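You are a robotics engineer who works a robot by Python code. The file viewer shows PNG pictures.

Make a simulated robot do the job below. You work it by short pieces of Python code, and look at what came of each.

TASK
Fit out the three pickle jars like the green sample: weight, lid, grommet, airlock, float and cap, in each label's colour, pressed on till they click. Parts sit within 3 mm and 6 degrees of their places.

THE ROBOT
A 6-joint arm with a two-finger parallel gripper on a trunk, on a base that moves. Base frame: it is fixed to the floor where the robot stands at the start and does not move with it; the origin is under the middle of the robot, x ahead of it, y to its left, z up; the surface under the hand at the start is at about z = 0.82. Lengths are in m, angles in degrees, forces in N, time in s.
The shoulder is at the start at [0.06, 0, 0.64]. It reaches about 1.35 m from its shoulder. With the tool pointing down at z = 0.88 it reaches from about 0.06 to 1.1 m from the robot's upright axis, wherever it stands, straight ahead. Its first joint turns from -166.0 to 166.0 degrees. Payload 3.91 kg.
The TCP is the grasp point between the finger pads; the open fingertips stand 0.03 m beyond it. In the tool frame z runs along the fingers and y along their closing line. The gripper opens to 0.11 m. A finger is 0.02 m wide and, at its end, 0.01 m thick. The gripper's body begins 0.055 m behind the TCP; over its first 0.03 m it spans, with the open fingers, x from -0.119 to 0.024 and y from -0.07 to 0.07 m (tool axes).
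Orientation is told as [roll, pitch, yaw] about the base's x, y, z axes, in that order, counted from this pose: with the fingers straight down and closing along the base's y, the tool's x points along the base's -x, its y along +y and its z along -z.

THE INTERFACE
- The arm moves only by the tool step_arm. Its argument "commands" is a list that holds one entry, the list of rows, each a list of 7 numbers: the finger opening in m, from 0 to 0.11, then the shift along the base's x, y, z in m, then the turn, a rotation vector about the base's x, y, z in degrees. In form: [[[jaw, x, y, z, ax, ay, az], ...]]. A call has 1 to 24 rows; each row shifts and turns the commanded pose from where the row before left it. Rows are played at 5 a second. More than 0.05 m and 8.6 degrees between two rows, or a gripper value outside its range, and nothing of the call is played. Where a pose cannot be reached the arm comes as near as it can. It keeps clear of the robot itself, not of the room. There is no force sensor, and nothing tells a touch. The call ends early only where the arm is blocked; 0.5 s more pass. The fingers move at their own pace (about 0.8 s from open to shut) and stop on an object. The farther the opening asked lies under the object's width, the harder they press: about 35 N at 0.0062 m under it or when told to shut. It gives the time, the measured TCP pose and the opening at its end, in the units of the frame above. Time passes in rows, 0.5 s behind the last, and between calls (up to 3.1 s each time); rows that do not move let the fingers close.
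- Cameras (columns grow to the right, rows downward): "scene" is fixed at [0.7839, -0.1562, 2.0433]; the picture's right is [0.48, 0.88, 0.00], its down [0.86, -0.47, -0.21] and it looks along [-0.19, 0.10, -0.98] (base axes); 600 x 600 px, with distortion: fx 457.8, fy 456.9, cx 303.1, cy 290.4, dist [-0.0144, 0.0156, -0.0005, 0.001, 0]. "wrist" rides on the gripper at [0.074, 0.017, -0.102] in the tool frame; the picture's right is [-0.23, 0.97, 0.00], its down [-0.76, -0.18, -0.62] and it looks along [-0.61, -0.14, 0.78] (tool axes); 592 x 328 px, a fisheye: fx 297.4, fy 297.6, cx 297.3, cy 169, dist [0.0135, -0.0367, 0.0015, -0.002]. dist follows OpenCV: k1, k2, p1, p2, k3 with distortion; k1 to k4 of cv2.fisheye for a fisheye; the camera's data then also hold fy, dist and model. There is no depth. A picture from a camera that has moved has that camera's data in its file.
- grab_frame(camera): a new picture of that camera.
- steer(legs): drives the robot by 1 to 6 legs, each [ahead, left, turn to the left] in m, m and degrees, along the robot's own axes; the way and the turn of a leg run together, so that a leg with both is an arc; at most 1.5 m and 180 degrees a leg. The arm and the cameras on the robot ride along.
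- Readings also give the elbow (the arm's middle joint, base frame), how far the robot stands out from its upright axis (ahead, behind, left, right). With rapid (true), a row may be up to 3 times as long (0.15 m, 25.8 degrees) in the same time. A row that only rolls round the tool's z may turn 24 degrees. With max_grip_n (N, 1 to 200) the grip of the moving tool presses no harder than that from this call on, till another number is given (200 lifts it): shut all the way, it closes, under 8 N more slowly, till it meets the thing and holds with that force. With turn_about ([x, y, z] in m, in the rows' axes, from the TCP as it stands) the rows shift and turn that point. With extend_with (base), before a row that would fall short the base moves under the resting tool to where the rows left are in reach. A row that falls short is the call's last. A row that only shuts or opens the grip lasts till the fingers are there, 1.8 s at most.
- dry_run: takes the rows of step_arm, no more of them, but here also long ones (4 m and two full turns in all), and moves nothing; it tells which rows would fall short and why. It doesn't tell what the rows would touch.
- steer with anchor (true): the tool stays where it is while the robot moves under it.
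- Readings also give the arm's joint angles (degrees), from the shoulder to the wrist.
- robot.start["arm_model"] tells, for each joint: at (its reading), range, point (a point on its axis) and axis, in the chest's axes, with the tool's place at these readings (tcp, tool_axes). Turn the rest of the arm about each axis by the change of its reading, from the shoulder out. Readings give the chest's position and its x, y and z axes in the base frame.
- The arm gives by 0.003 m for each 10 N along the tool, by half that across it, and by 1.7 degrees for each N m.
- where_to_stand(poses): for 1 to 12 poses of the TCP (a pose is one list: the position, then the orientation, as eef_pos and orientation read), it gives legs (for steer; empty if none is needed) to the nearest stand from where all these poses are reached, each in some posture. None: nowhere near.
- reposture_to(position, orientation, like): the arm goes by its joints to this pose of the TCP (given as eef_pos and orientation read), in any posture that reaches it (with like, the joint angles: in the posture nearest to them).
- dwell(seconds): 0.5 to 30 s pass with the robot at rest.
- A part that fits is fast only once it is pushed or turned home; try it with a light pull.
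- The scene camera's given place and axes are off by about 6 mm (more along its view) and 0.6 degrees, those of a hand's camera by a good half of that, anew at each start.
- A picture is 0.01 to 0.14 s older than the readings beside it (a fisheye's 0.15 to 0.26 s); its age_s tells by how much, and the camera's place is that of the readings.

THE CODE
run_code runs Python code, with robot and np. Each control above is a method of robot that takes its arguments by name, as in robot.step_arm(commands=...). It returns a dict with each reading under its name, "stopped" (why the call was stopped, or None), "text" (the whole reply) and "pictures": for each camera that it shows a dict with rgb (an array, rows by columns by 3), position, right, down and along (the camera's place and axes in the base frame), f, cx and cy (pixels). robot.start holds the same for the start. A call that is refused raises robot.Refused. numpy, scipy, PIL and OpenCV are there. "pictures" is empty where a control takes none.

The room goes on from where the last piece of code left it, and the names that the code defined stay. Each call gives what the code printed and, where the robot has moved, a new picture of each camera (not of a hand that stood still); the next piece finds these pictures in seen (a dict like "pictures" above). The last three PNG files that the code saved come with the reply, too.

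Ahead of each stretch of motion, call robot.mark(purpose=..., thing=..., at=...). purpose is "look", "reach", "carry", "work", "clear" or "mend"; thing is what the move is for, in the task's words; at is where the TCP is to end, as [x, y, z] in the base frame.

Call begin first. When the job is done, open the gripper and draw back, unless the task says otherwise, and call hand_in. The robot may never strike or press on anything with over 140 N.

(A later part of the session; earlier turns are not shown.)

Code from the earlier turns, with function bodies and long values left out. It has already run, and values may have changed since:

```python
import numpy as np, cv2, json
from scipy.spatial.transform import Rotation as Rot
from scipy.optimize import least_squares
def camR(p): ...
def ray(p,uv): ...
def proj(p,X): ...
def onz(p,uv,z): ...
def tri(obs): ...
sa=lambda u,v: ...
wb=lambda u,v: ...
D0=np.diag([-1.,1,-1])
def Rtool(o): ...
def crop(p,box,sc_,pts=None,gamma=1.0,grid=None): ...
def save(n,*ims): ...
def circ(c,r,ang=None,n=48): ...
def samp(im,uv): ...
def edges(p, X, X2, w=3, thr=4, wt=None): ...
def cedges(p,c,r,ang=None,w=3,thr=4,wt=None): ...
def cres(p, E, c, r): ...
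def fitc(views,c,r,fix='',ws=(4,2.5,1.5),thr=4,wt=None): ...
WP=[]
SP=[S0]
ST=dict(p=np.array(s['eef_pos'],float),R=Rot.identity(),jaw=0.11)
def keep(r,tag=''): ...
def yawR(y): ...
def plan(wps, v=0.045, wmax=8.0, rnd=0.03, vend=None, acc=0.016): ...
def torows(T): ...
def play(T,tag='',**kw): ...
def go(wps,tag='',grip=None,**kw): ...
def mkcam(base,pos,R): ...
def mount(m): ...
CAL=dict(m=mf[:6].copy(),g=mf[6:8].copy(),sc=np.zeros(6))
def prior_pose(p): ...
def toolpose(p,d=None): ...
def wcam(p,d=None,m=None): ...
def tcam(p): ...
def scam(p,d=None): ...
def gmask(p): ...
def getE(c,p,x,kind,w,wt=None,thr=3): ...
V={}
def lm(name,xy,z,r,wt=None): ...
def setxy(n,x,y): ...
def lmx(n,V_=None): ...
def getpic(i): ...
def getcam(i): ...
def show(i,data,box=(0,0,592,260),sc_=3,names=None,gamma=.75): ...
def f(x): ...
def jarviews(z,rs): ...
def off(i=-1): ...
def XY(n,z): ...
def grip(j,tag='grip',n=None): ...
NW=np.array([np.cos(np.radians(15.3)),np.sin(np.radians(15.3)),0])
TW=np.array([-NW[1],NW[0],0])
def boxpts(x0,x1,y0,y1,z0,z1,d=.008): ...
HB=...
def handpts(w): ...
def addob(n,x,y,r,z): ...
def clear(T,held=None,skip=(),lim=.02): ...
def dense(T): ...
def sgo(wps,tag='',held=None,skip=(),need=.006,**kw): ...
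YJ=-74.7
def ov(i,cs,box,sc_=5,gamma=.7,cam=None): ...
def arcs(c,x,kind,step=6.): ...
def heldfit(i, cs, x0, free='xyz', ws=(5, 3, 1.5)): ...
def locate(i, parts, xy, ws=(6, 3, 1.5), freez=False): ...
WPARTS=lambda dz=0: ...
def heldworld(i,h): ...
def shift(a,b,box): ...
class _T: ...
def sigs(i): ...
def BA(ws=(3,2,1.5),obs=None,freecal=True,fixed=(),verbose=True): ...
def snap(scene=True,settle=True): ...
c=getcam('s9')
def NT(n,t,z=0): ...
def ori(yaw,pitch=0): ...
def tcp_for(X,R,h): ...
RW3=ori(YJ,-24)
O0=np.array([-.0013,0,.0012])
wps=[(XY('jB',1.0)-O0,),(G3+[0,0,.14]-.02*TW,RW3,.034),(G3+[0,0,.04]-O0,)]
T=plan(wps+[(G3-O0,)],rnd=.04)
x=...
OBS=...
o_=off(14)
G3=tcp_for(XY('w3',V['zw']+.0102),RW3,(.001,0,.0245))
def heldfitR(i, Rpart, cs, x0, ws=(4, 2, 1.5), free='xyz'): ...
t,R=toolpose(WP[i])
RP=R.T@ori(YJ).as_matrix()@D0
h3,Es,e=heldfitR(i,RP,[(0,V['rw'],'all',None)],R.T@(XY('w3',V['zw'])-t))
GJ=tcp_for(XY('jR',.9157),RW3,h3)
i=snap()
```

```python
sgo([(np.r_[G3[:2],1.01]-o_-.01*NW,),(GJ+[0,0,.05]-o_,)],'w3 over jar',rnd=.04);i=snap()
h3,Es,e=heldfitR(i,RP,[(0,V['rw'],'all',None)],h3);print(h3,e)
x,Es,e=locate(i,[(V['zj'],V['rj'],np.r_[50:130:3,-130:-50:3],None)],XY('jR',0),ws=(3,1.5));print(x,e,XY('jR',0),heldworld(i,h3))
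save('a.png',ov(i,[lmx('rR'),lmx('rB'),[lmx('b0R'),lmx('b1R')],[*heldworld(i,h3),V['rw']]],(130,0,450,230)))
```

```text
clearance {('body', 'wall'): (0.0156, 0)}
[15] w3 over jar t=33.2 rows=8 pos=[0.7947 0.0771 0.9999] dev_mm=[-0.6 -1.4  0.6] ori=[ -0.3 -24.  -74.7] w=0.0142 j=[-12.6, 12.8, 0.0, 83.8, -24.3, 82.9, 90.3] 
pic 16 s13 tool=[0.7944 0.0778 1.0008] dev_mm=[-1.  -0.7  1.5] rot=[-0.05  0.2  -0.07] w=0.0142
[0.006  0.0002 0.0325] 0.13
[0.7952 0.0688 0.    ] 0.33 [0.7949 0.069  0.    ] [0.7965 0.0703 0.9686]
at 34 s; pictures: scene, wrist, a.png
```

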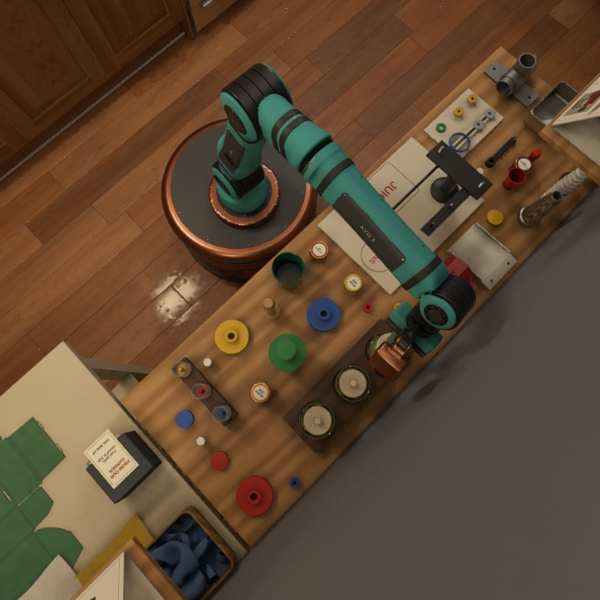

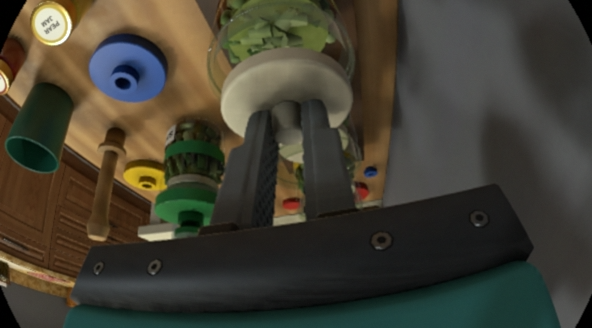

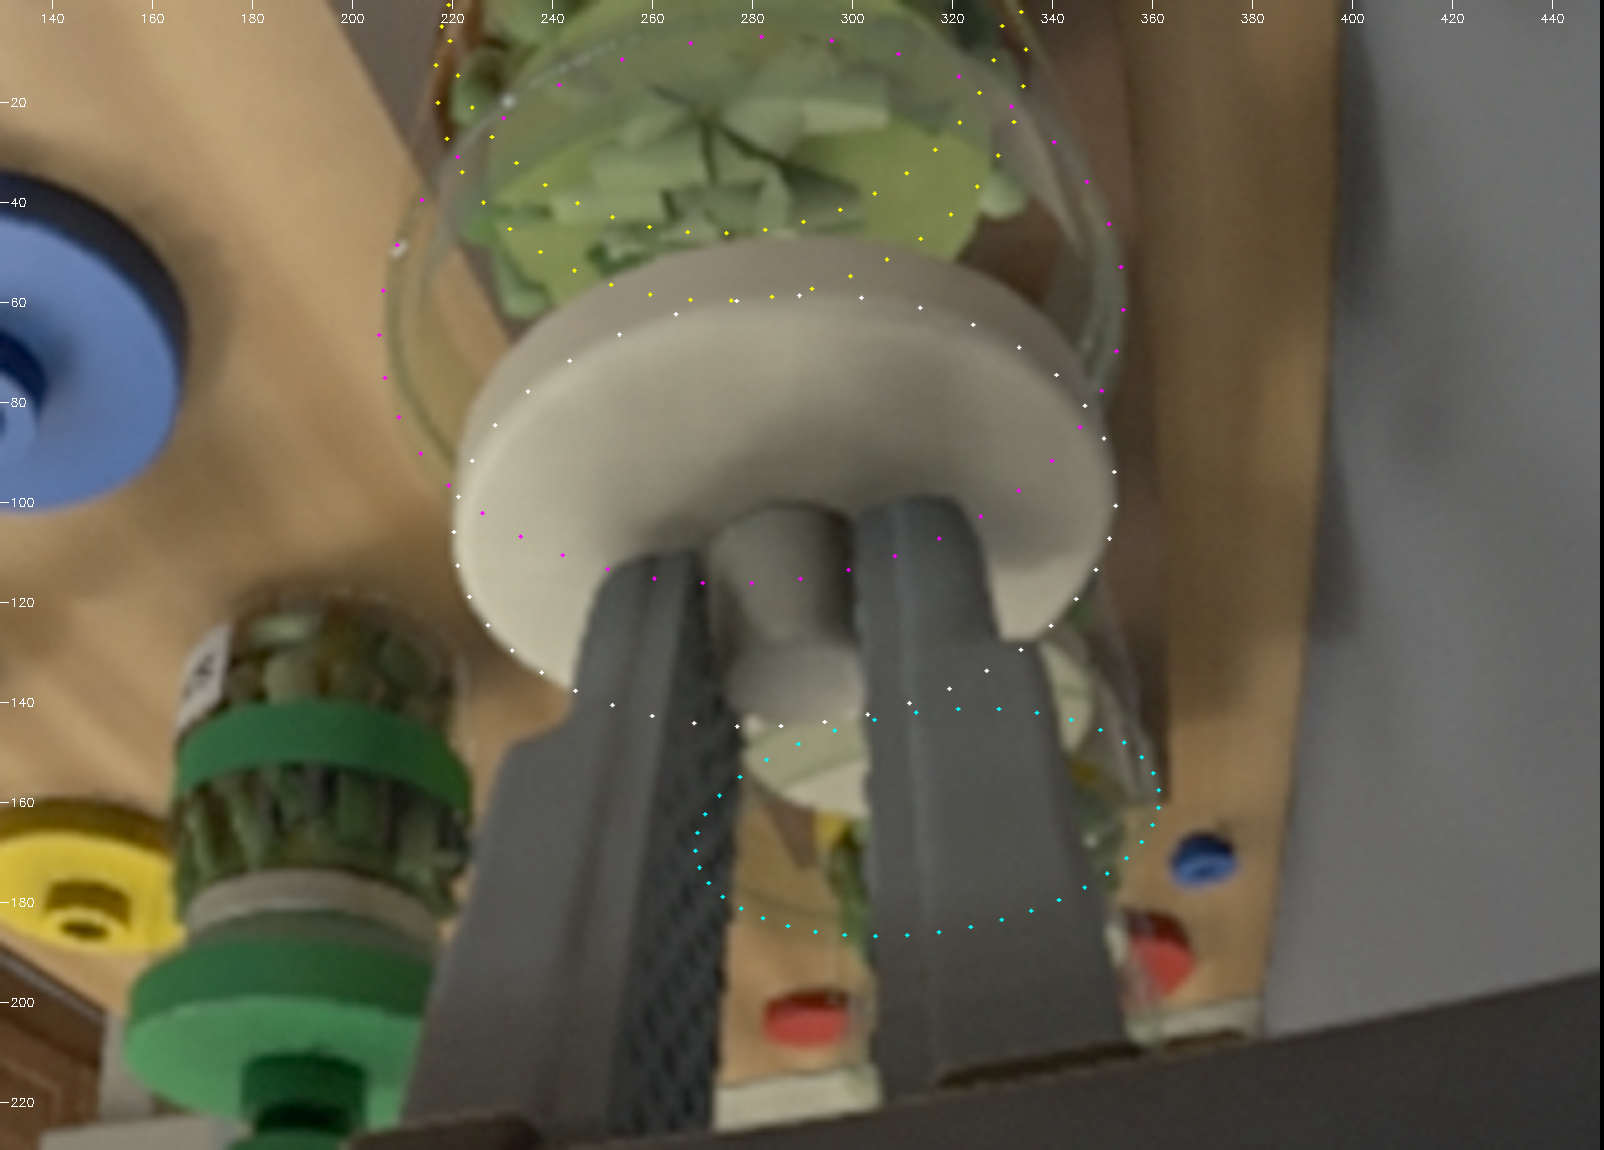

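```python
h3=np.array([.0057,0,.0333]);d=XY('jR',.9158)-heldworld(i,h3);print(d)
go([(ST['p']+[d[0],d[1],-.015],),(ST['p']+d,)],'w3 set',v=.025,vend=.004)
robot.mark(purpose='clear',thing='weight',at=list(XY('jR',1.0)))
grip(.024,'open');i=snap()
x,Es,e=locate(i,[(.9165,V['rw'],np.r_[-130:130:4],None)],XY('jR',0),ws=(3,1.5),freez=True);print('weight',x,e)
x2,Es,e=locate(i,[(V['zj'],V['rj'],np.r_[-130:130:3],None)],XY('jR',0),ws=(3,1.5));print('rim',x2,e)
V.update(zlc=.846,rlc=.0145,rlh=.008)
for n in'YBR':lm('lc'+n,'l'+n,'zlc','rlc');lm('lh'+n,'l'+n,'zlc','rlh')
save('a.png',ov(i,[lmx('rR'),[*x[:2],.9165+x[2],V['rw']]],(170,0,420,230)))
save('b.png',ov(13,[lmx('lB'),lmx('lcB'),lmx('lhB')],(30,0,130,100),8,.6),ov(16,[lmx('lB'),lmx('lcB'),lmx('lhB')],(80,20,180,120),8,.6))
```

```text
[-0.0015 -0.0007 -0.0522]
[16] w3 set t=34.9 rows=4 pos=[0.7912 0.0756 0.9502] dev_mm=[-2.6 -2.2  3.2] ori=[ -0.1 -24.2 -74.8] w=0.0142 j=[-12.5, 12.9, 0.0, 88.9, -24.7, 78.0, 92.6] 
[16] open t=35.4 rows=1 pos=[0.7917 0.0771 0.9494] dev_mm=[-2.1 -0.7  2.4] ori=[ -0.1 -24.2 -74.7] w=0.0238 j=[-12.5, 13.0, 0.0, 88.9, -24.8, 78.0, 92.6] 
pic 17 s14 tool=[0.792  0.0767 0.95  ] dev_mm=[-1.8 -1.1  3. ] rot=[-0.2   0.04 -0.1 ] w=0.0238
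weight [0.7936 0.0676 0.0014] 0.13
rim [0.795  0.0689 0.    ] 0.7
at 36 s; pictures: scene, wrist, a.png, b.png
```

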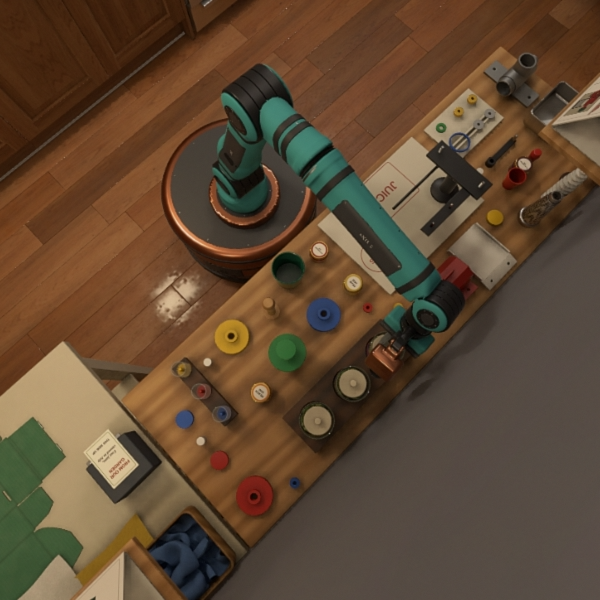

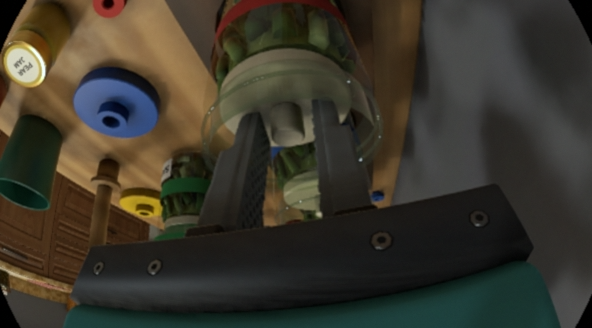

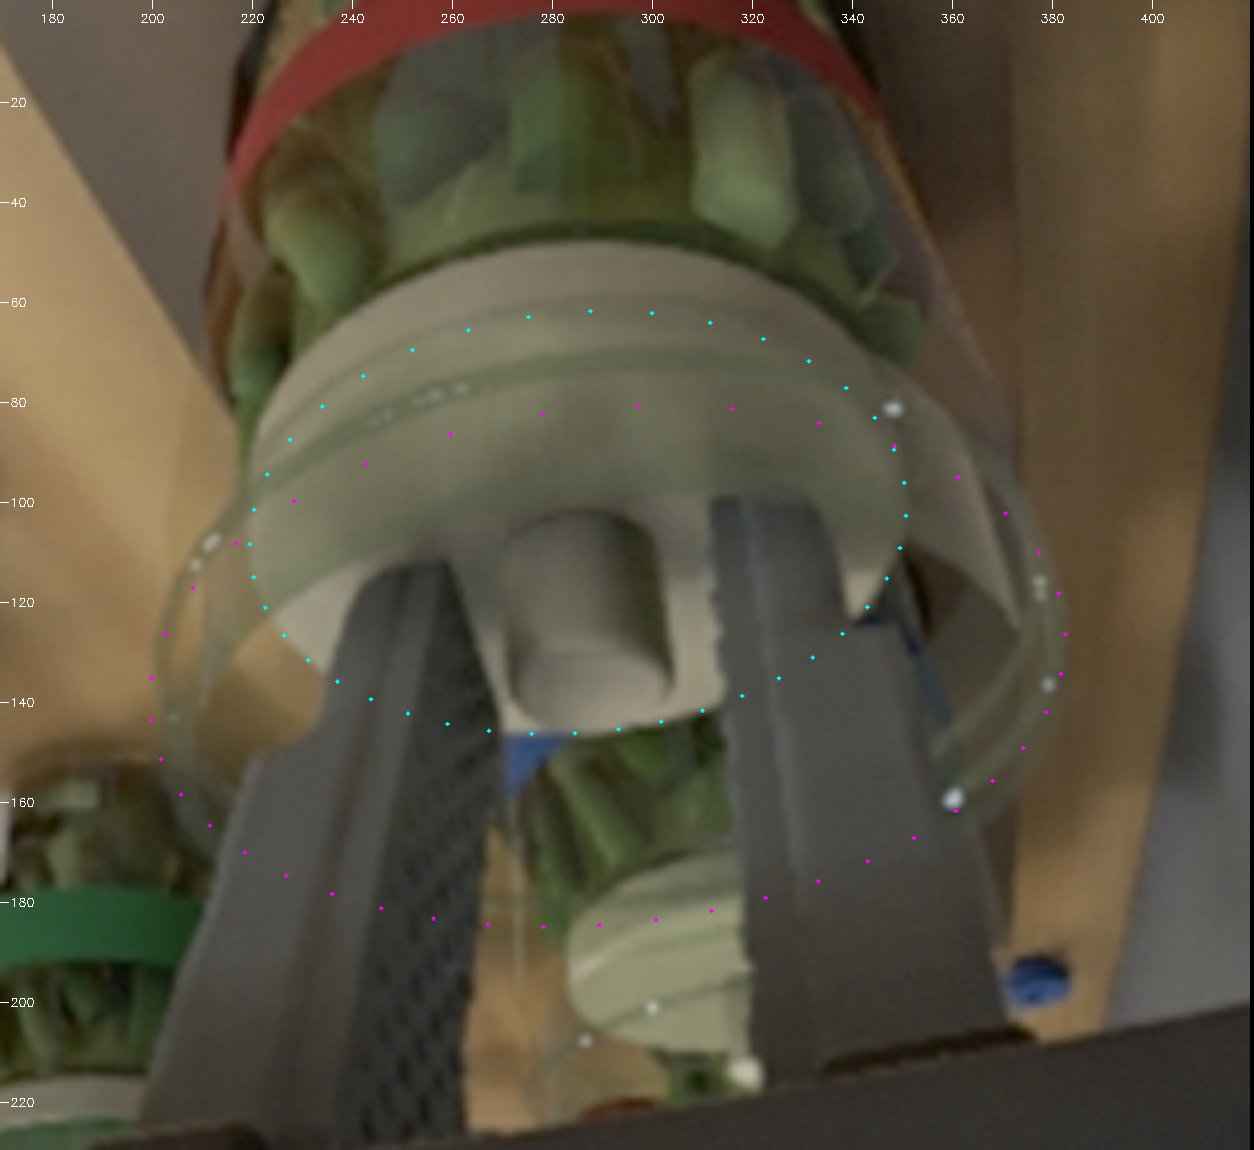

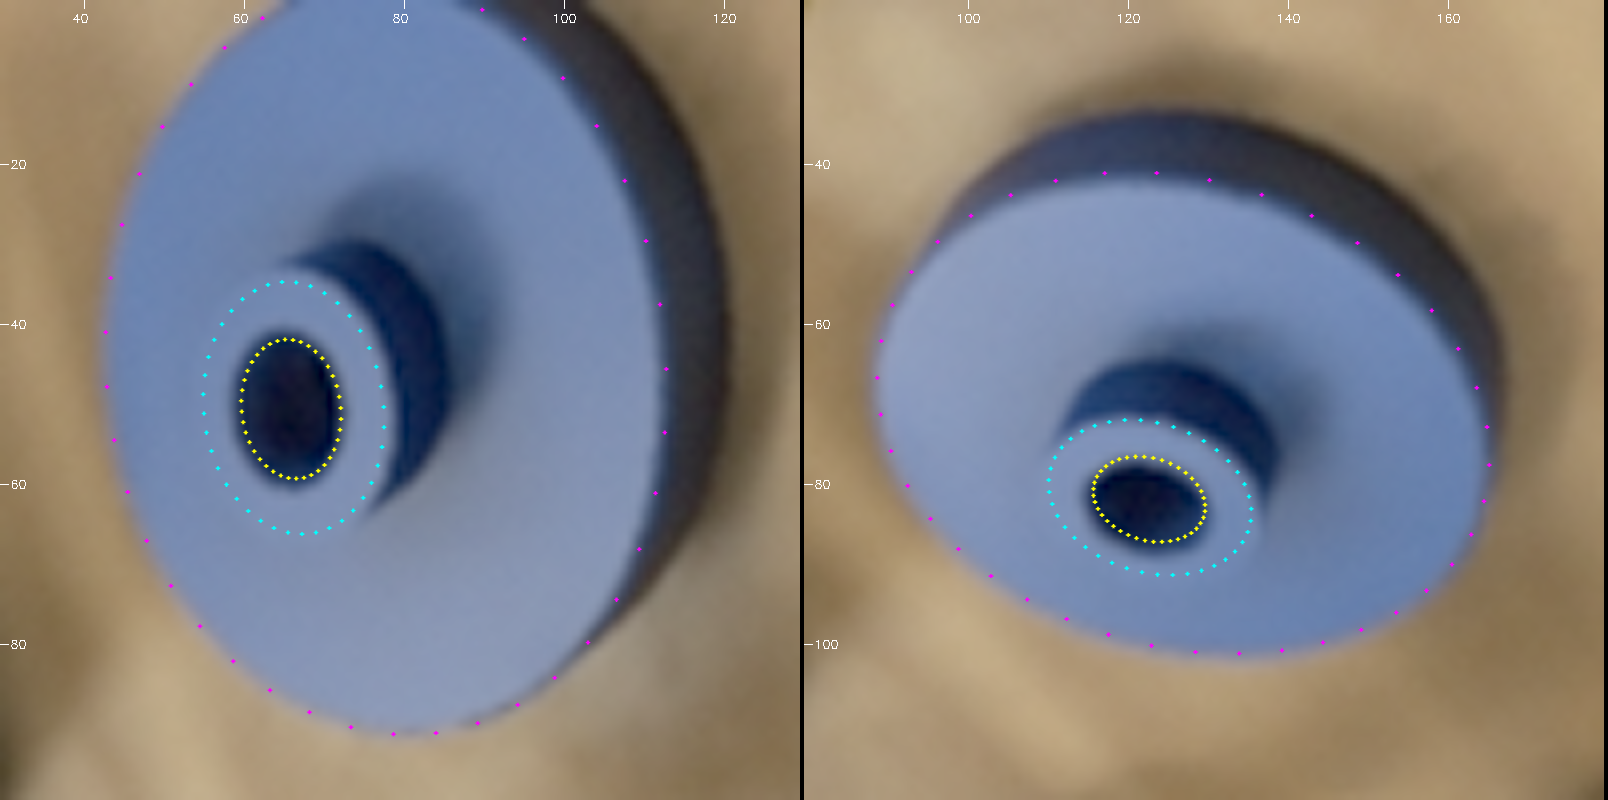

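```python
V.update(rlc=.016,rlh=.009)
OBS+=[(16,'lB','all'),(16,'lBb','near'),(16,'lcB','near'),(16,'lhB','all'),(13,'lcB','near'),(13,'lhB','all'),(17,'lB','all'),(17,'lBb','near'),(17,'lhB','all'),(17,'lcB','near'),(10,'lhB','all'),(16,'sb0','near2'),(16,'sb1','near2'),(17,'sb0','near2'),(17,'sb1','near2'),(17,'b1R','near2'),(16,'rR',np.r_[50:130:3,-130:-50:3]),(17,'rR',np.r_[30:110:3,-110:-30:3]),(17,'gR','far'),(16,'gB','far')]
data=BA(ws=(3,2,1.5))
def scan(X,yaws,pitch=0,jaw=.05,held=None,skip=()):
    for y in yaws:
        w=clear([(np.array(X),ori(y,pitch),jaw)],held,skip,lim=.03);print(y,sorted([(v[0],k) for k,v in w.items()])[:3])
scan(XY('lB',.865),range(-45,30,10))
scan(XY('lY',.865),range(-105,0,15))
scan(XY('lR',.865),range(-105,-50,10))
```

```text
cB.x=0.6994  cB.y=-0.4563  cR.x=0.8310  cR.y=-0.4244  f1.x=0.6017  f1.y=-0.3367  f2.x=0.7672  f2.y=-0.4396  gB.x=0.9690  gB.y=-0.2851  gR.x=0.6788  gR.y=0.0992  gY.x=0.7187  gY.y=0.1704  jB.x=0.8268  jB.y=-0.0469  jR.x=0.7951  jR.y=0.0689  jY.x=0.8586  jY.y=-0.1628  lB.x=0.6372  lB.y=-0.0130  lR.x=0.9463  lR.y=-0.3856  lY.x=0.5708  lY.y=-0.2529  rb=0.0406  rc=0.0221  rf=0.0100  rg=0.0124  rj=0.0413  rk=0.0075  rl=0.0448  rlc=0.0162  rlh=0.0089  rp=0.0320  rw=0.0325  smp.x=0.6873  smp.y=-0.1468  w1.x=0.8321  w1.y=-0.2951  w2.x=0.6140  w2.y=-0.5056  w3.x=0.7918  w3.y=0.2040  zT=0.8199  zb0=0.8665  zb1=0.8837  zc=0.8309  zf=0.8499  zg=0.8338  zj=0.9393  zk=0.8453  zl=0.8343  zlc=0.8469  zp=0.9052  zsb0=0.8606  zsb1=0.8775  zsl=0.9405  zw=0.8300
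m [-0.0037  0.003   0.0036 -0.1986 -0.1513  0.2157] [0.0004 0.0003 0.0008 0.0569 0.0564 0.09  ] sc [-0.0055 -0.0004 -0.0071  0.0865 -0.1748 -0.5024]
1 [ 0.42 -0.35 -0.12 -0.05  0.09 -0.04]; 2 [ 0.32 -0.61  2.14  0.08  0.13  0.04]; 4 [-0.06 -1.77 -0.06 -0.43  0.31  0.02]; 5 [-0.24  0.82 -0.58 -0.03 -0.05  0.09]; 6 [-0.93 -0.84  0.26  0.03 -0.12  0.33]; 7 [-0.94  0.22 -0.18  0.03  0.07  0.14]; 8 [-1.52 -0.09  1.22 -0.39 -0.04 -0.2 ]; 10 [-1.4  -1.57  0.3   0.16 -0.33  0.09]; 13 [-0.96 -0.14  0.61 -0.02  0.01  0.07]; 14 [ 0.63  0.26  0.26 -0.04  0.02 -0.01]; 16 [-0.36  0.62 -0.02 -0.06 -0.11  0.06]; 17 [-0.02 -0.07 -0.33  0.02 -0.07 -0.04]; 
bad: [(0, 'w1k', 0.53), (6, 'sl', 0.49), (5, 'rB', 0.51), (5, 'rR', 0.83), (4, 'rY', 0.57), (7, 'rY', 0.47), (10, 'sl', 0.37), (13, 'lB', 0.43), (13, 'rB', 0.46), (6, 'sb1', 0.37), (14, 'b0R', 0.49), (14, 'b1R', 0.36), (14, 'lB', 0.36), (16, 'rR', 0.43), (17, 'rR', 0.87)]
-45 [(-0.02, ('bracket', 'smp')), (0.002, ('bracket', 'smptop'))]
-35 [(-0.0016, ('bracket', 'smp')), (0.0214, ('bracket', 'smptop')), (0.03, ('bracket', 'jB'))]
-25 [(0.0175, ('bracket', 'smp')), (0.0267, ('bracket', 'jB'))]
-15 [(0.029, ('body', 'smp'))]
-5 [(0.0257, ('bracket', 'jR')), (0.0271, ('body', 'smp'))]
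5 [(0.0141, ('bracket', 'jR')), (0.0267, ('bracket', 'jB')), (0.0289, ('cam', 'mug'))]
15 [(0.0132, ('bracket', 'jR')), (0.0283, ('cam', 'mug')), (0.03, ('bracket', 'jB'))]
25 [(0.0173, ('bracket', 'jR')), (0.028, ('cam', 'mug'))]
-105 [(0.0118, ('bracket', 'aY')), (0.0216, ('cam', 'smp'))]
-90 [(0.0117, ('bracket', 'aY')), (0.0144, ('cam', 'pestle'))]
-75 [(0.0104, ('cam', 'pestle')), (0.0118, ('bracket', 'aY')), (0.0159, ('bracket', 'aR'))]
-60 [(0.0091, ('cam', 'pestle')), (0.0115, ('bracket', 'aY')), (0.0176, ('bracket', 'aR'))]
-45 [(0.0171, ('bracket', 'aR'))]
-30 [(0.0172, ('bracket', 'aR'))]
-15 []
-105 [(0.0083, ('cam', 'wall')), (0.0183, ('body', 'wall'))]
-95 [(0.0181, ('body', 'wall')), (0.0205, ('cam', 'wall'))]
-85 [(0.0199, ('body', 'wall'))]
-75 [(0.0238, ('body', 'wall'))]
-65 [(0.0198, ('body', 'wall'))]
-55 [(0.0119, ('bracket', 'wall')), (0.0175, ('body', 'wall'))]
at 36 s; pictures: none, as the robot has not moved
```

```python
O0=np.array([-.0018,-.0003,.0012])
robot.mark(purpose='reach',thing='blue lid',at=list(XY('lB',.866)))
T=plan([(ST['p']+[0,0,.062],),(XY('lB',1.0)+.01*TW-O0,ori(-22),.05),(XY('lB',.90)-O0,)],rnd=.035)
print(clear(dense(T)[5:],lim=.025),clear(dense(T),skip=('jR',)))
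play(T,'lB hover');i=snap()
LP=lambda dz=0:[(V['zl']+dz,V['rl'],np.r_[-180:180:6],None),(V['zlc']+dz,V['rlh'],'all',None)]
x,Es,e=locate(i,LP(),XY('lB',0),ws=(4,2,1.5));print(x,e,XY('lB',0),locate(i,LP(),x,ws=(2,1.5),freez=True)[::2])
save('a.png',ov(i,[[*x[:2],V['zl'],V['rl']],[[*x[:2],V['zlc'],V['rlh']],[*x[:2],V['zlc'],V['rlc']]]],(130,0,450,230)))
k='s%d'%(len(SP)-1);print([locate(k,[(.917,V['rw'],'all',None)],XY('j'+n,0),ws=(2,1.5))[0][:2]-locate('s0',[(V['zp'],V['rp'],'all',None)],XY('j'+n,0),ws=(1.5,1))[0][:2] for n in'YBR'])
```

```text
{} {}
[17] lB hover t=39.6 rows=12 pos=[ 0.6365 -0.014   0.8988] dev_mm=[-2.5 -1.3  0. ] ori=[  0.1   0.1 -22.2] w=0.0495 j=[1.5, -0.7, 0.0, 108.8, 0.1, 71.6, 20.7] 
pic 18 s15 tool=[ 0.6367 -0.0139  0.8996] dev_mm=[-2.3 -1.1  0.8] rot=[ 0.18 -0.01 -0.23] w=0.0495
[ 0.6368 -0.0136  0.    ] 0.46 [ 0.6372 -0.013   0.    ] (array([ 0.6364, -0.013 ,  0.0015]), 0.25)
[array([0.0017, 0.0012]), array([-0.0006,  0.0012]), array([-0.0023, -0.0011])]
at 40 s; pictures: scene, wrist, a.png
```

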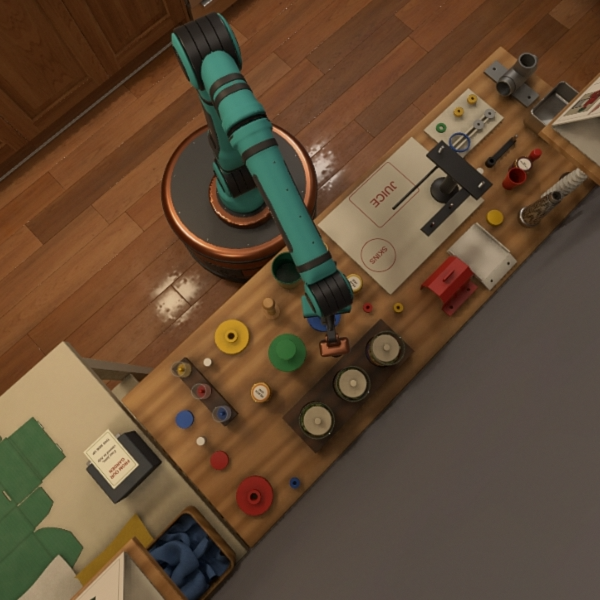

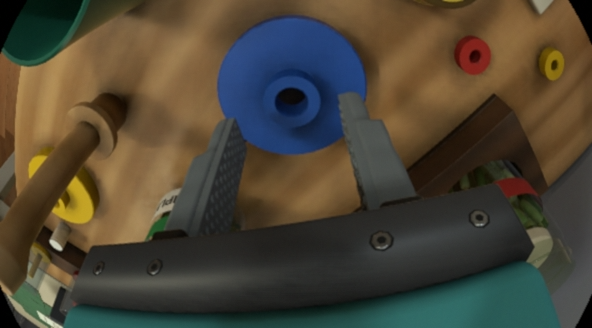

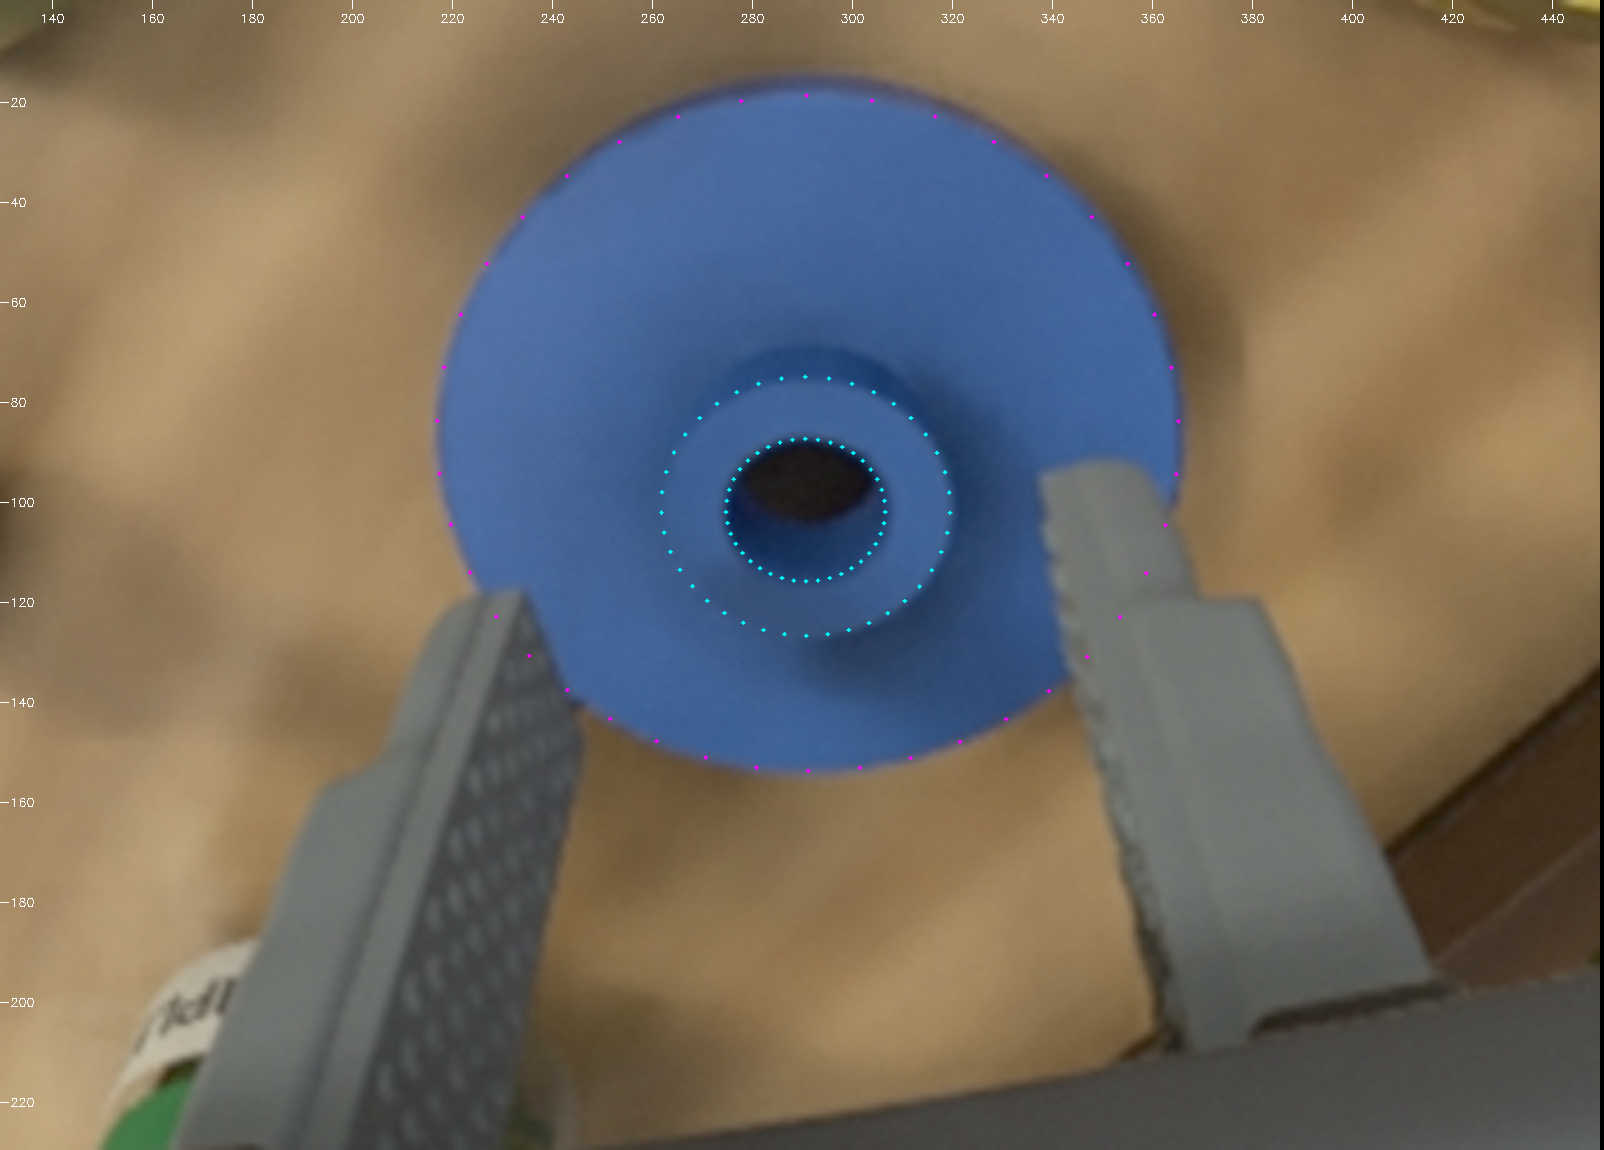

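```python
setxy('lB',*x[:2])
OBS+=[(18,'lB','far'),(18,'lBb','near'),(18,'lhB','all'),(18,'lcB','near'),(18,'gR','far'),(18,'gY','far'),(18,'f1','all'),(18,'lY','far')]+[('s0','p'+n,'all') for n in'YBR']
data=BA(ws=(3,2,1.5),verbose=False);print(off(18),WP[18]['d'],V['zl'],V['zlc'],V['rl'],V['zT'])
k='s15'
for n in'YBR':
    a=locate(k,[(.917,V['rw'],'far',None),(.907,V['rw'],'near',None)],XY('j'+n,0),ws=(2,1.5));b=locate(k,[(.932,V['rk'],'all',None)],a[0],ws=(1.5,1),);c_=locate(k,[(.917,V['rw'],'far',None)],a[0],ws=(1.5,1))
    pk=locate('s0',[(V['zp'],V['rp'],'all',None)],XY('j'+n,0),ws=(1.5,1))[0]
    print(n,[np.round((q[:2]-XY('j'+n,0)[:2])*1e3,1) for q in(a[0],b[0],c_[0],pk)])
print('wrist17',np.round((locate(17,[(.917,V['rw'],np.r_[-110:110:4],None),(.907,V['rw'],'near',None)],XY('jR',0),ws=(3,1.5),freez=True)[0]-XY('jR',0))*1e3,1))
print('wrist13',np.round((locate(13,[(.917,V['rw'],np.r_[-110:110:4],None)],XY('jB',0),ws=(3,1.5),freez=True)[0]-XY('jB',0))*1e3,1))
save('a.png',ov(k,[[[*XY('j'+n,.917),V['rw']] for n in'YBR'],[[*XY('j'+n,.94),.0425] for n in'YBR']],(292,322,410,445),11,.6))
```

```text
[-0.002  -0.001   0.0002] [ 0.0003  0.0002 -0.0006 -0.0251 -0.0928  0.006 ] 0.8345095192343194 0.8469841748887816 0.04476423478388079 0.8200594874627761
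Y [array([2.1, 1.1]), array([2.2, 0.2]), array([2.4, 1.1]), array([0.3, 0. ])]
B [array([0., 2.]), array([-0.6,  2.3]), array([-0. ,  2.1]), array([0.5, 0.5])]
R [array([-2.2,  0.1]), array([-1.7, -0.4]), array([-2.2, -0.5]), array([0.1, 0.4])]
wrist17 [-1.5 -1.7  0.6]
wrist13 [0.6 3.9 2.8]
at 40 s; pictures: a.png
```

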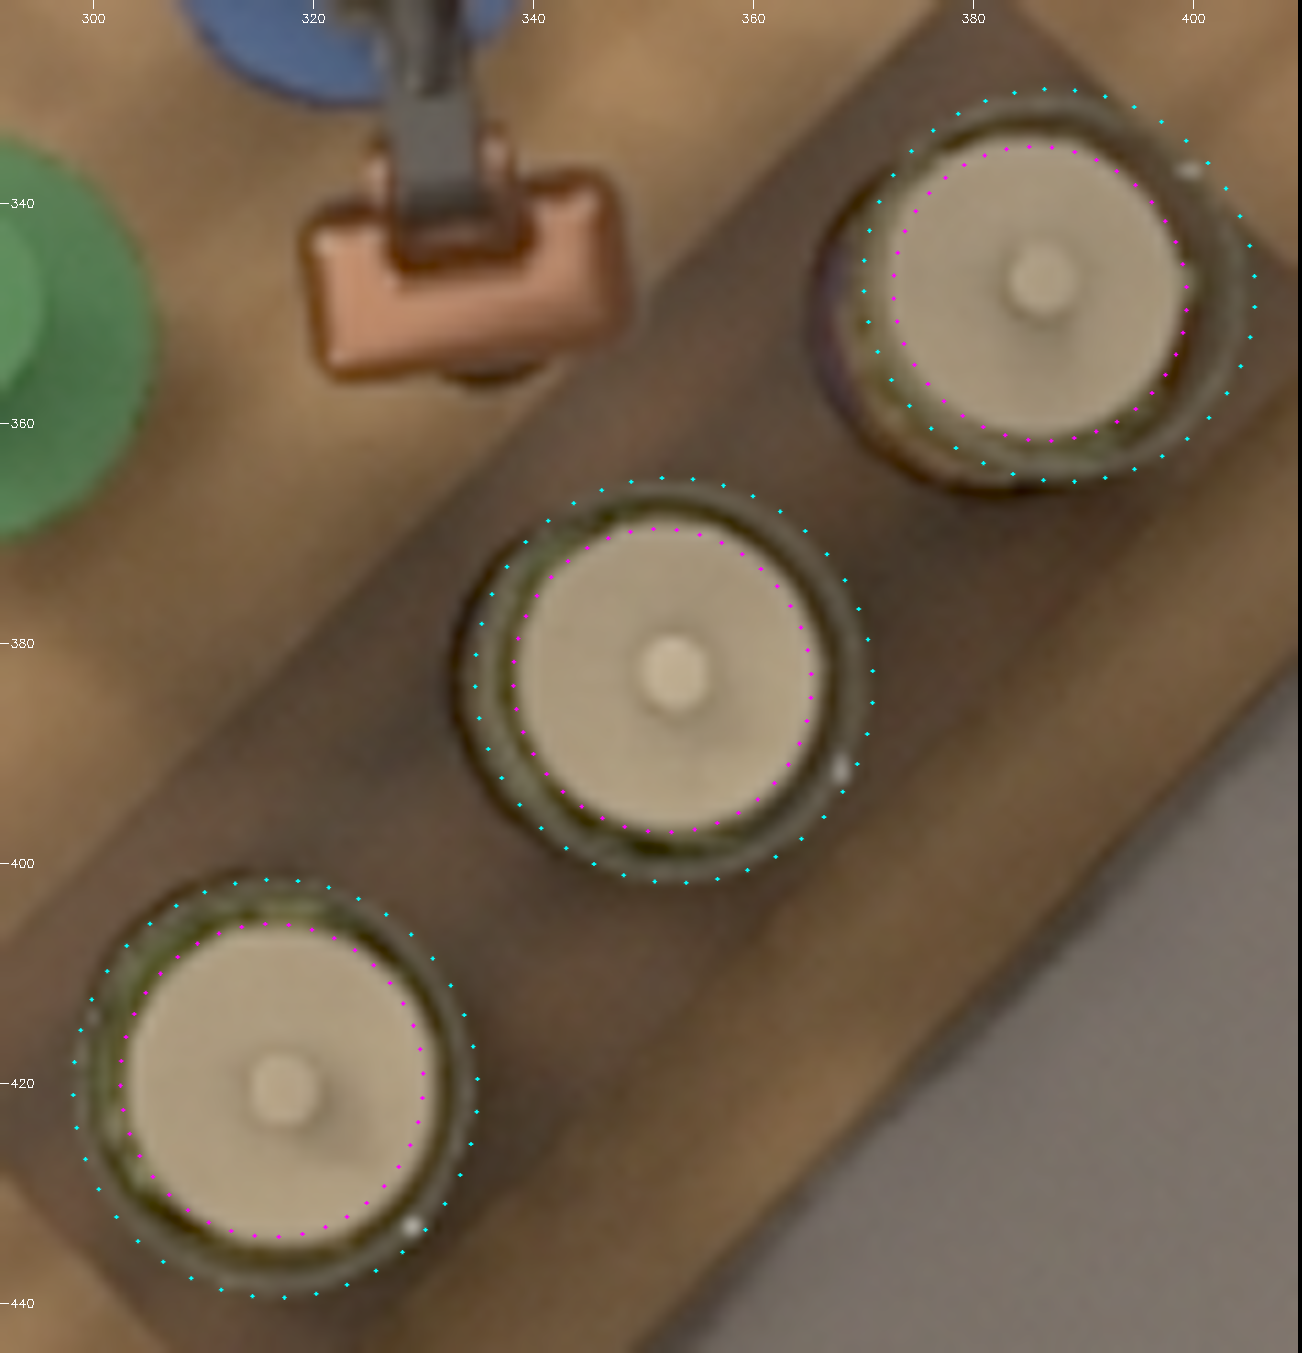

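```python
o_=off(18)
sgo([(XY('lB',.8658)-o_,)],'lB down',vend=.008);grip(0.0);i=snap(False)
LCS=lambda:[(0,V['rl'],np.r_[-104:105:4],None),(V['zl']-V['zT'],V['rl'],'near',None),(V['zl']-V['zlc'],V['rlh'],'all',None)]
hl,Es,e=heldfit(i,LCS(),(0,0,.032),ws=(3,2,1.5));print('held',hl,e)
robot.mark(purpose='carry',thing='blue lid',at=list(XY('jB',.978)))
HL=(.046,.018,.047,.032)
O1=np.array([-.0016,-.0003,.0015])
sgo([(XY('lB',1.01)-o_,ori(-30)),(XY('jB',1.012)-.035*NW-O1,ori(-66)),(XY('jB',1.008)-O1,ori(YJ)),(XY('jB',.995)-O1,)],'lB over jar',held=HL,rnd=.03,vend=.006);i=snap()
hl,Es,e=heldfit(i,LCS(),hl,ws=(3,2,1.5));print('held',hl,e,heldworld(i,hl),XY('jB',0))
save('a.png',ov(i,[lmx('rB'),[*heldworld(i,hl),V['rl']],[*XY('jB',.844),.0425]],(130,0,450,230)))
```

```text
clearance {}
[18] lB down t=41.1 rows=3 pos=[ 0.6367 -0.0129  0.8669] dev_mm=[-2.6 -0.7  1.3] ori=[  0.1   0.1 -22.2] w=0.0495 j=[1.4, 0.2, 0.0, 111.5, 0.1, 68.1, 20.8] 
[18] grip t=42.2 rows=1 pos=[ 0.6369 -0.0131  0.8667] dev_mm=[-2.4 -0.9  1.1] ori=[  0.1   0.1 -22.2] w=0.0307 j=[1.4, 0.2, 0.0, 111.5, 0.1, 68.1, 20.8] 
pic 19 s15 tool=[ 0.6369 -0.0126  0.8667] dev_mm=[-2.3 -0.4  1.2] rot=[ 0.15  0.01 -0.18] w=0.0307
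held [0.0001 0.0001 0.031 ] 0.24486894812269266
clearance {('held', 'jB'): (0.0071, 23)}
[19] lB over jar t=45.7 rows=12 pos=[ 0.8267 -0.0478  0.9941] dev_mm=[-1.7 -1.2  0.6] ori=[ -0.2   0.  -74.6] w=0.0307 j=[3.6, 16.7, 0.0, 77.2, -0.1, 86.0, 71.0] 
pic 20 s16 tool=[ 0.8266 -0.0476  0.9937] dev_mm=[-1.8 -1.   0.2] rot=[-0.06  0.21  0.19] w=0.0307
held [ 0.0003 -0.      0.0304] 0.37998914190401006 [ 0.8264 -0.0474  0.9632] [ 0.8268 -0.0469  0.    ]
at 46 s; pictures: scene, wrist, a.png
```

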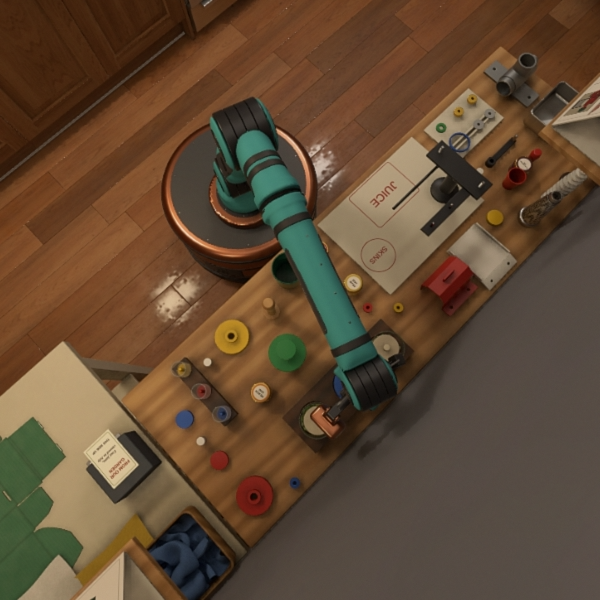

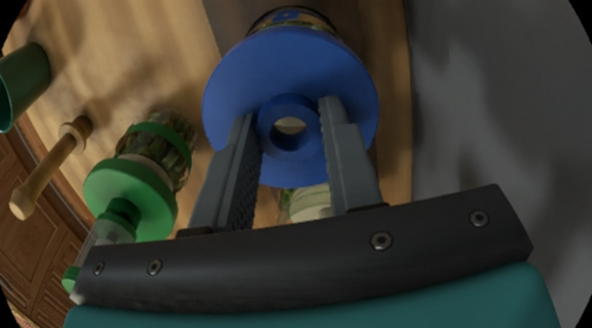

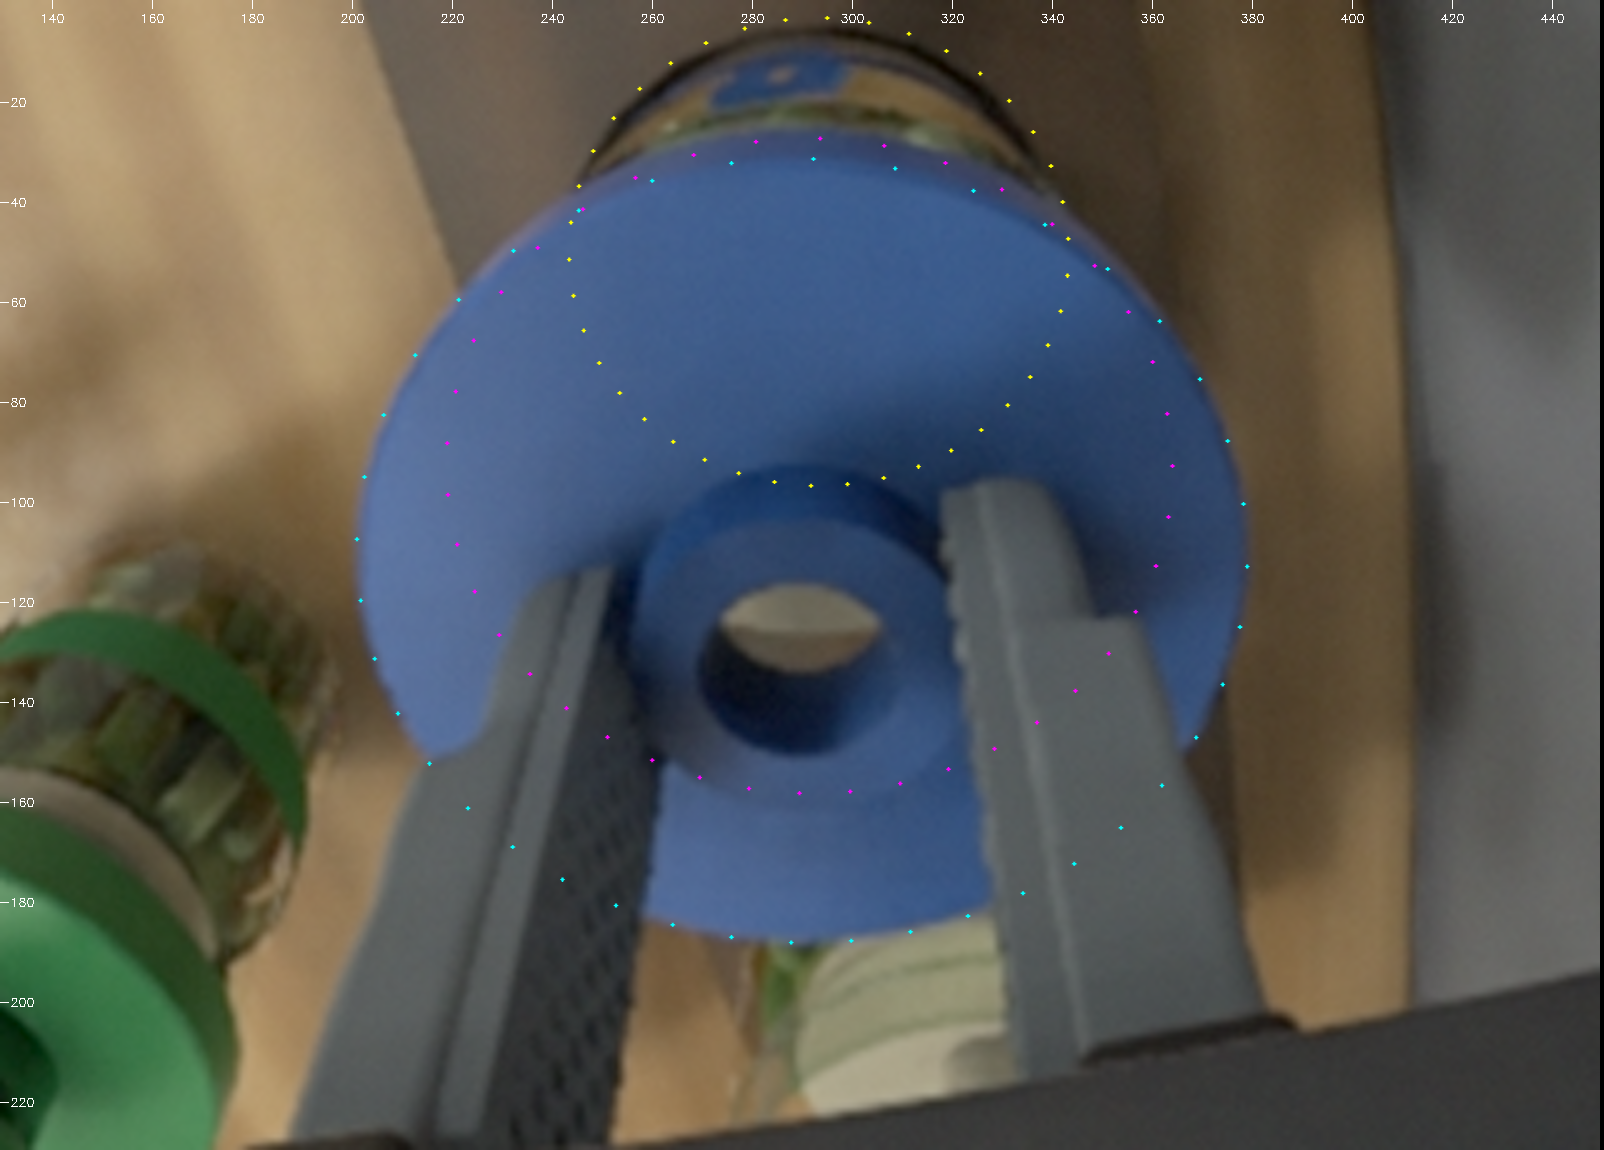

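```python
_edges=edges
def edges(p,X,X2,w=3,thr=4,wt=None):
    if not isinstance(wt,str):return _edges(p,X,X2,w,thr,wt)
    uv=proj(p,X);t=proj(p,X2)-uv;t/=np.linalg.norm(t,axis=1)[:,None];n=np.c_[t[:,1],-t[:,0]]
    ss=np.arange(-w-2,w+2.01,.125)
    pr=sum(samp(p['rgb'],uv[:,None]+ss[None,:,None]*n[:,None]+k*t[:,None]) for k in(-1,0,1)).mean(2)/3
    g=(pr[:,32:]+pr[:,:-32]-2*pr[:,16:-16])*(1 if wt=='dark' else -1);sm=ss[16:-16];i=g.argmax(1);ok=(g.max(1)>thr)&(i>0)&(i<len(sm)-1)
    H,Wd=p['rgb'].shape[:2];ok&=(uv[:,0]>2)&(uv[:,0]<Wd-3)&(uv[:,1]>2)&(uv[:,1]<H-3)
    return (uv+sm[i][:,None]*n)[ok]
V.update(zs=.845,rs=.0405)
for n in'YBR':lm('k'+n,'j'+n,'zs','rs','dark')
KA=180+np.arange(-51,52,3.)
SLA=np.r_[-180:-70:6,70:180:6]
OBS+=[(6,'kY',KA),(7,'kY',KA),(10,'kB',KA),(13,'kB',KA),(20,'kB',KA),(4,'kY',KA),(20,'sl',SLA),(20,'sb0','near2'),(20,'sb1','near2')]
data=BA(ws=(3,2,1.5));print(toolpose(WP[20])[0],heldworld(20,hl),XY('jB',0))
save('a.png',np.vstack([show(20,data,(220,0,370,60),8),show(13,data,(220,0,370,60),8),show(10,data,(220,0,370,60),8)]))
```

```text
cB.x=0.6996  cB.y=-0.4561  cR.x=0.8311  cR.y=-0.4241  f1.x=0.6019  f1.y=-0.3368  f2.x=0.7674  f2.y=-0.4395  gB.x=0.9690  gB.y=-0.2848  gR.x=0.6787  gR.y=0.0990  gY.x=0.7186  gY.y=0.1702  jB.x=0.8267  jB.y=-0.0468  jR.x=0.7950  jR.y=0.0689  jY.x=0.8585  jY.y=-0.1628  lB.x=0.6373  lB.y=-0.0132  lR.x=0.9463  lR.y=-0.3852  lY.x=0.5712  lY.y=-0.2529  rb=0.0405  rc=0.0221  rf=0.0100  rg=0.0124  rj=0.0413  rk=0.0075  rl=0.0448  rlc=0.0160  rlh=0.0090  rp=0.0320  rs=0.0401  rw=0.0325  smp.x=0.6873  smp.y=-0.1469  w1.x=0.8321  w1.y=-0.2950  w2.x=0.6143  w2.y=-0.5053  w3.x=0.7916  w3.y=0.2039  zT=0.8199  zb0=0.8665  zb1=0.8837  zc=0.8309  zf=0.8497  zg=0.8337  zj=0.9392  zk=0.8453  zl=0.8343  zlc=0.8468  zp=0.9052  zs=0.8420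  zsb0=0.8606  zsb1=0.8775  zsl=0.9405  zw=0.8301
m [-0.0038  0.0029  0.0038 -0.2201 -0.1601  0.188 ] [0.0004 0.0002 0.0007 0.0496 0.0515 0.0848] sc [-0.0076 -0.0014 -0.008   0.1358 -0.2718 -0.47  ]
4 [-0.21 -1.75  0.04 -0.42  0.3   0.02]; 5 [-0.36  0.89 -0.54 -0.03 -0.06  0.1 ]; 6 [-1.01 -0.75  0.32  0.08 -0.11  0.36]; 7 [-0.92  0.34 -0.08  0.08  0.09  0.15]; 8 [-1.22  0.24  1.17 -0.41  0.01 -0.25]; 10 [-1.34 -1.73  0.14  0.14 -0.26  0.02]; 13 [-1.03 -0.27  0.58 -0.02  0.04  0.04]; 14 [ 0.45  0.27  0.26 -0.06  0.03 -0.02]; 16 [-0.43  0.55 -0.01 -0.05 -0.1   0.06]; 17 [-0.13 -0.07 -0.37  0.02 -0.04 -0.02]; 18 [ 0.36  0.16 -0.79 -0.04 -0.09  0.02]; 20 [ 0.2   0.07  0.96  0.1  -0.07 -0.02]; 
bad: [(0, 'w1k', 0.52), (6, 'sl', 0.47), (5, 'rB', 0.55), (5, 'rR', 0.68), (4, 'rY', 0.51), (7, 'sl', 0.4), (7, 'rY', 0.42), (10, 'sl', 0.39), (13, 'lB', 0.44), (13, 'rB', 0.51), (6, 'sb1', 0.38), (14, 'b0R', 0.49), (14, 'b1R', 0.35), (14, 'lB', 0.36), (16, 'rR', 0.4), (17, 'rR', 0.85), (20, 'sl', 0.36)]
[ 0.8268 -0.0476  0.9946] [ 0.8267 -0.0473  0.9642] [ 0.8267 -0.0468  0.    ]
at 46 s; pictures: a.png
```

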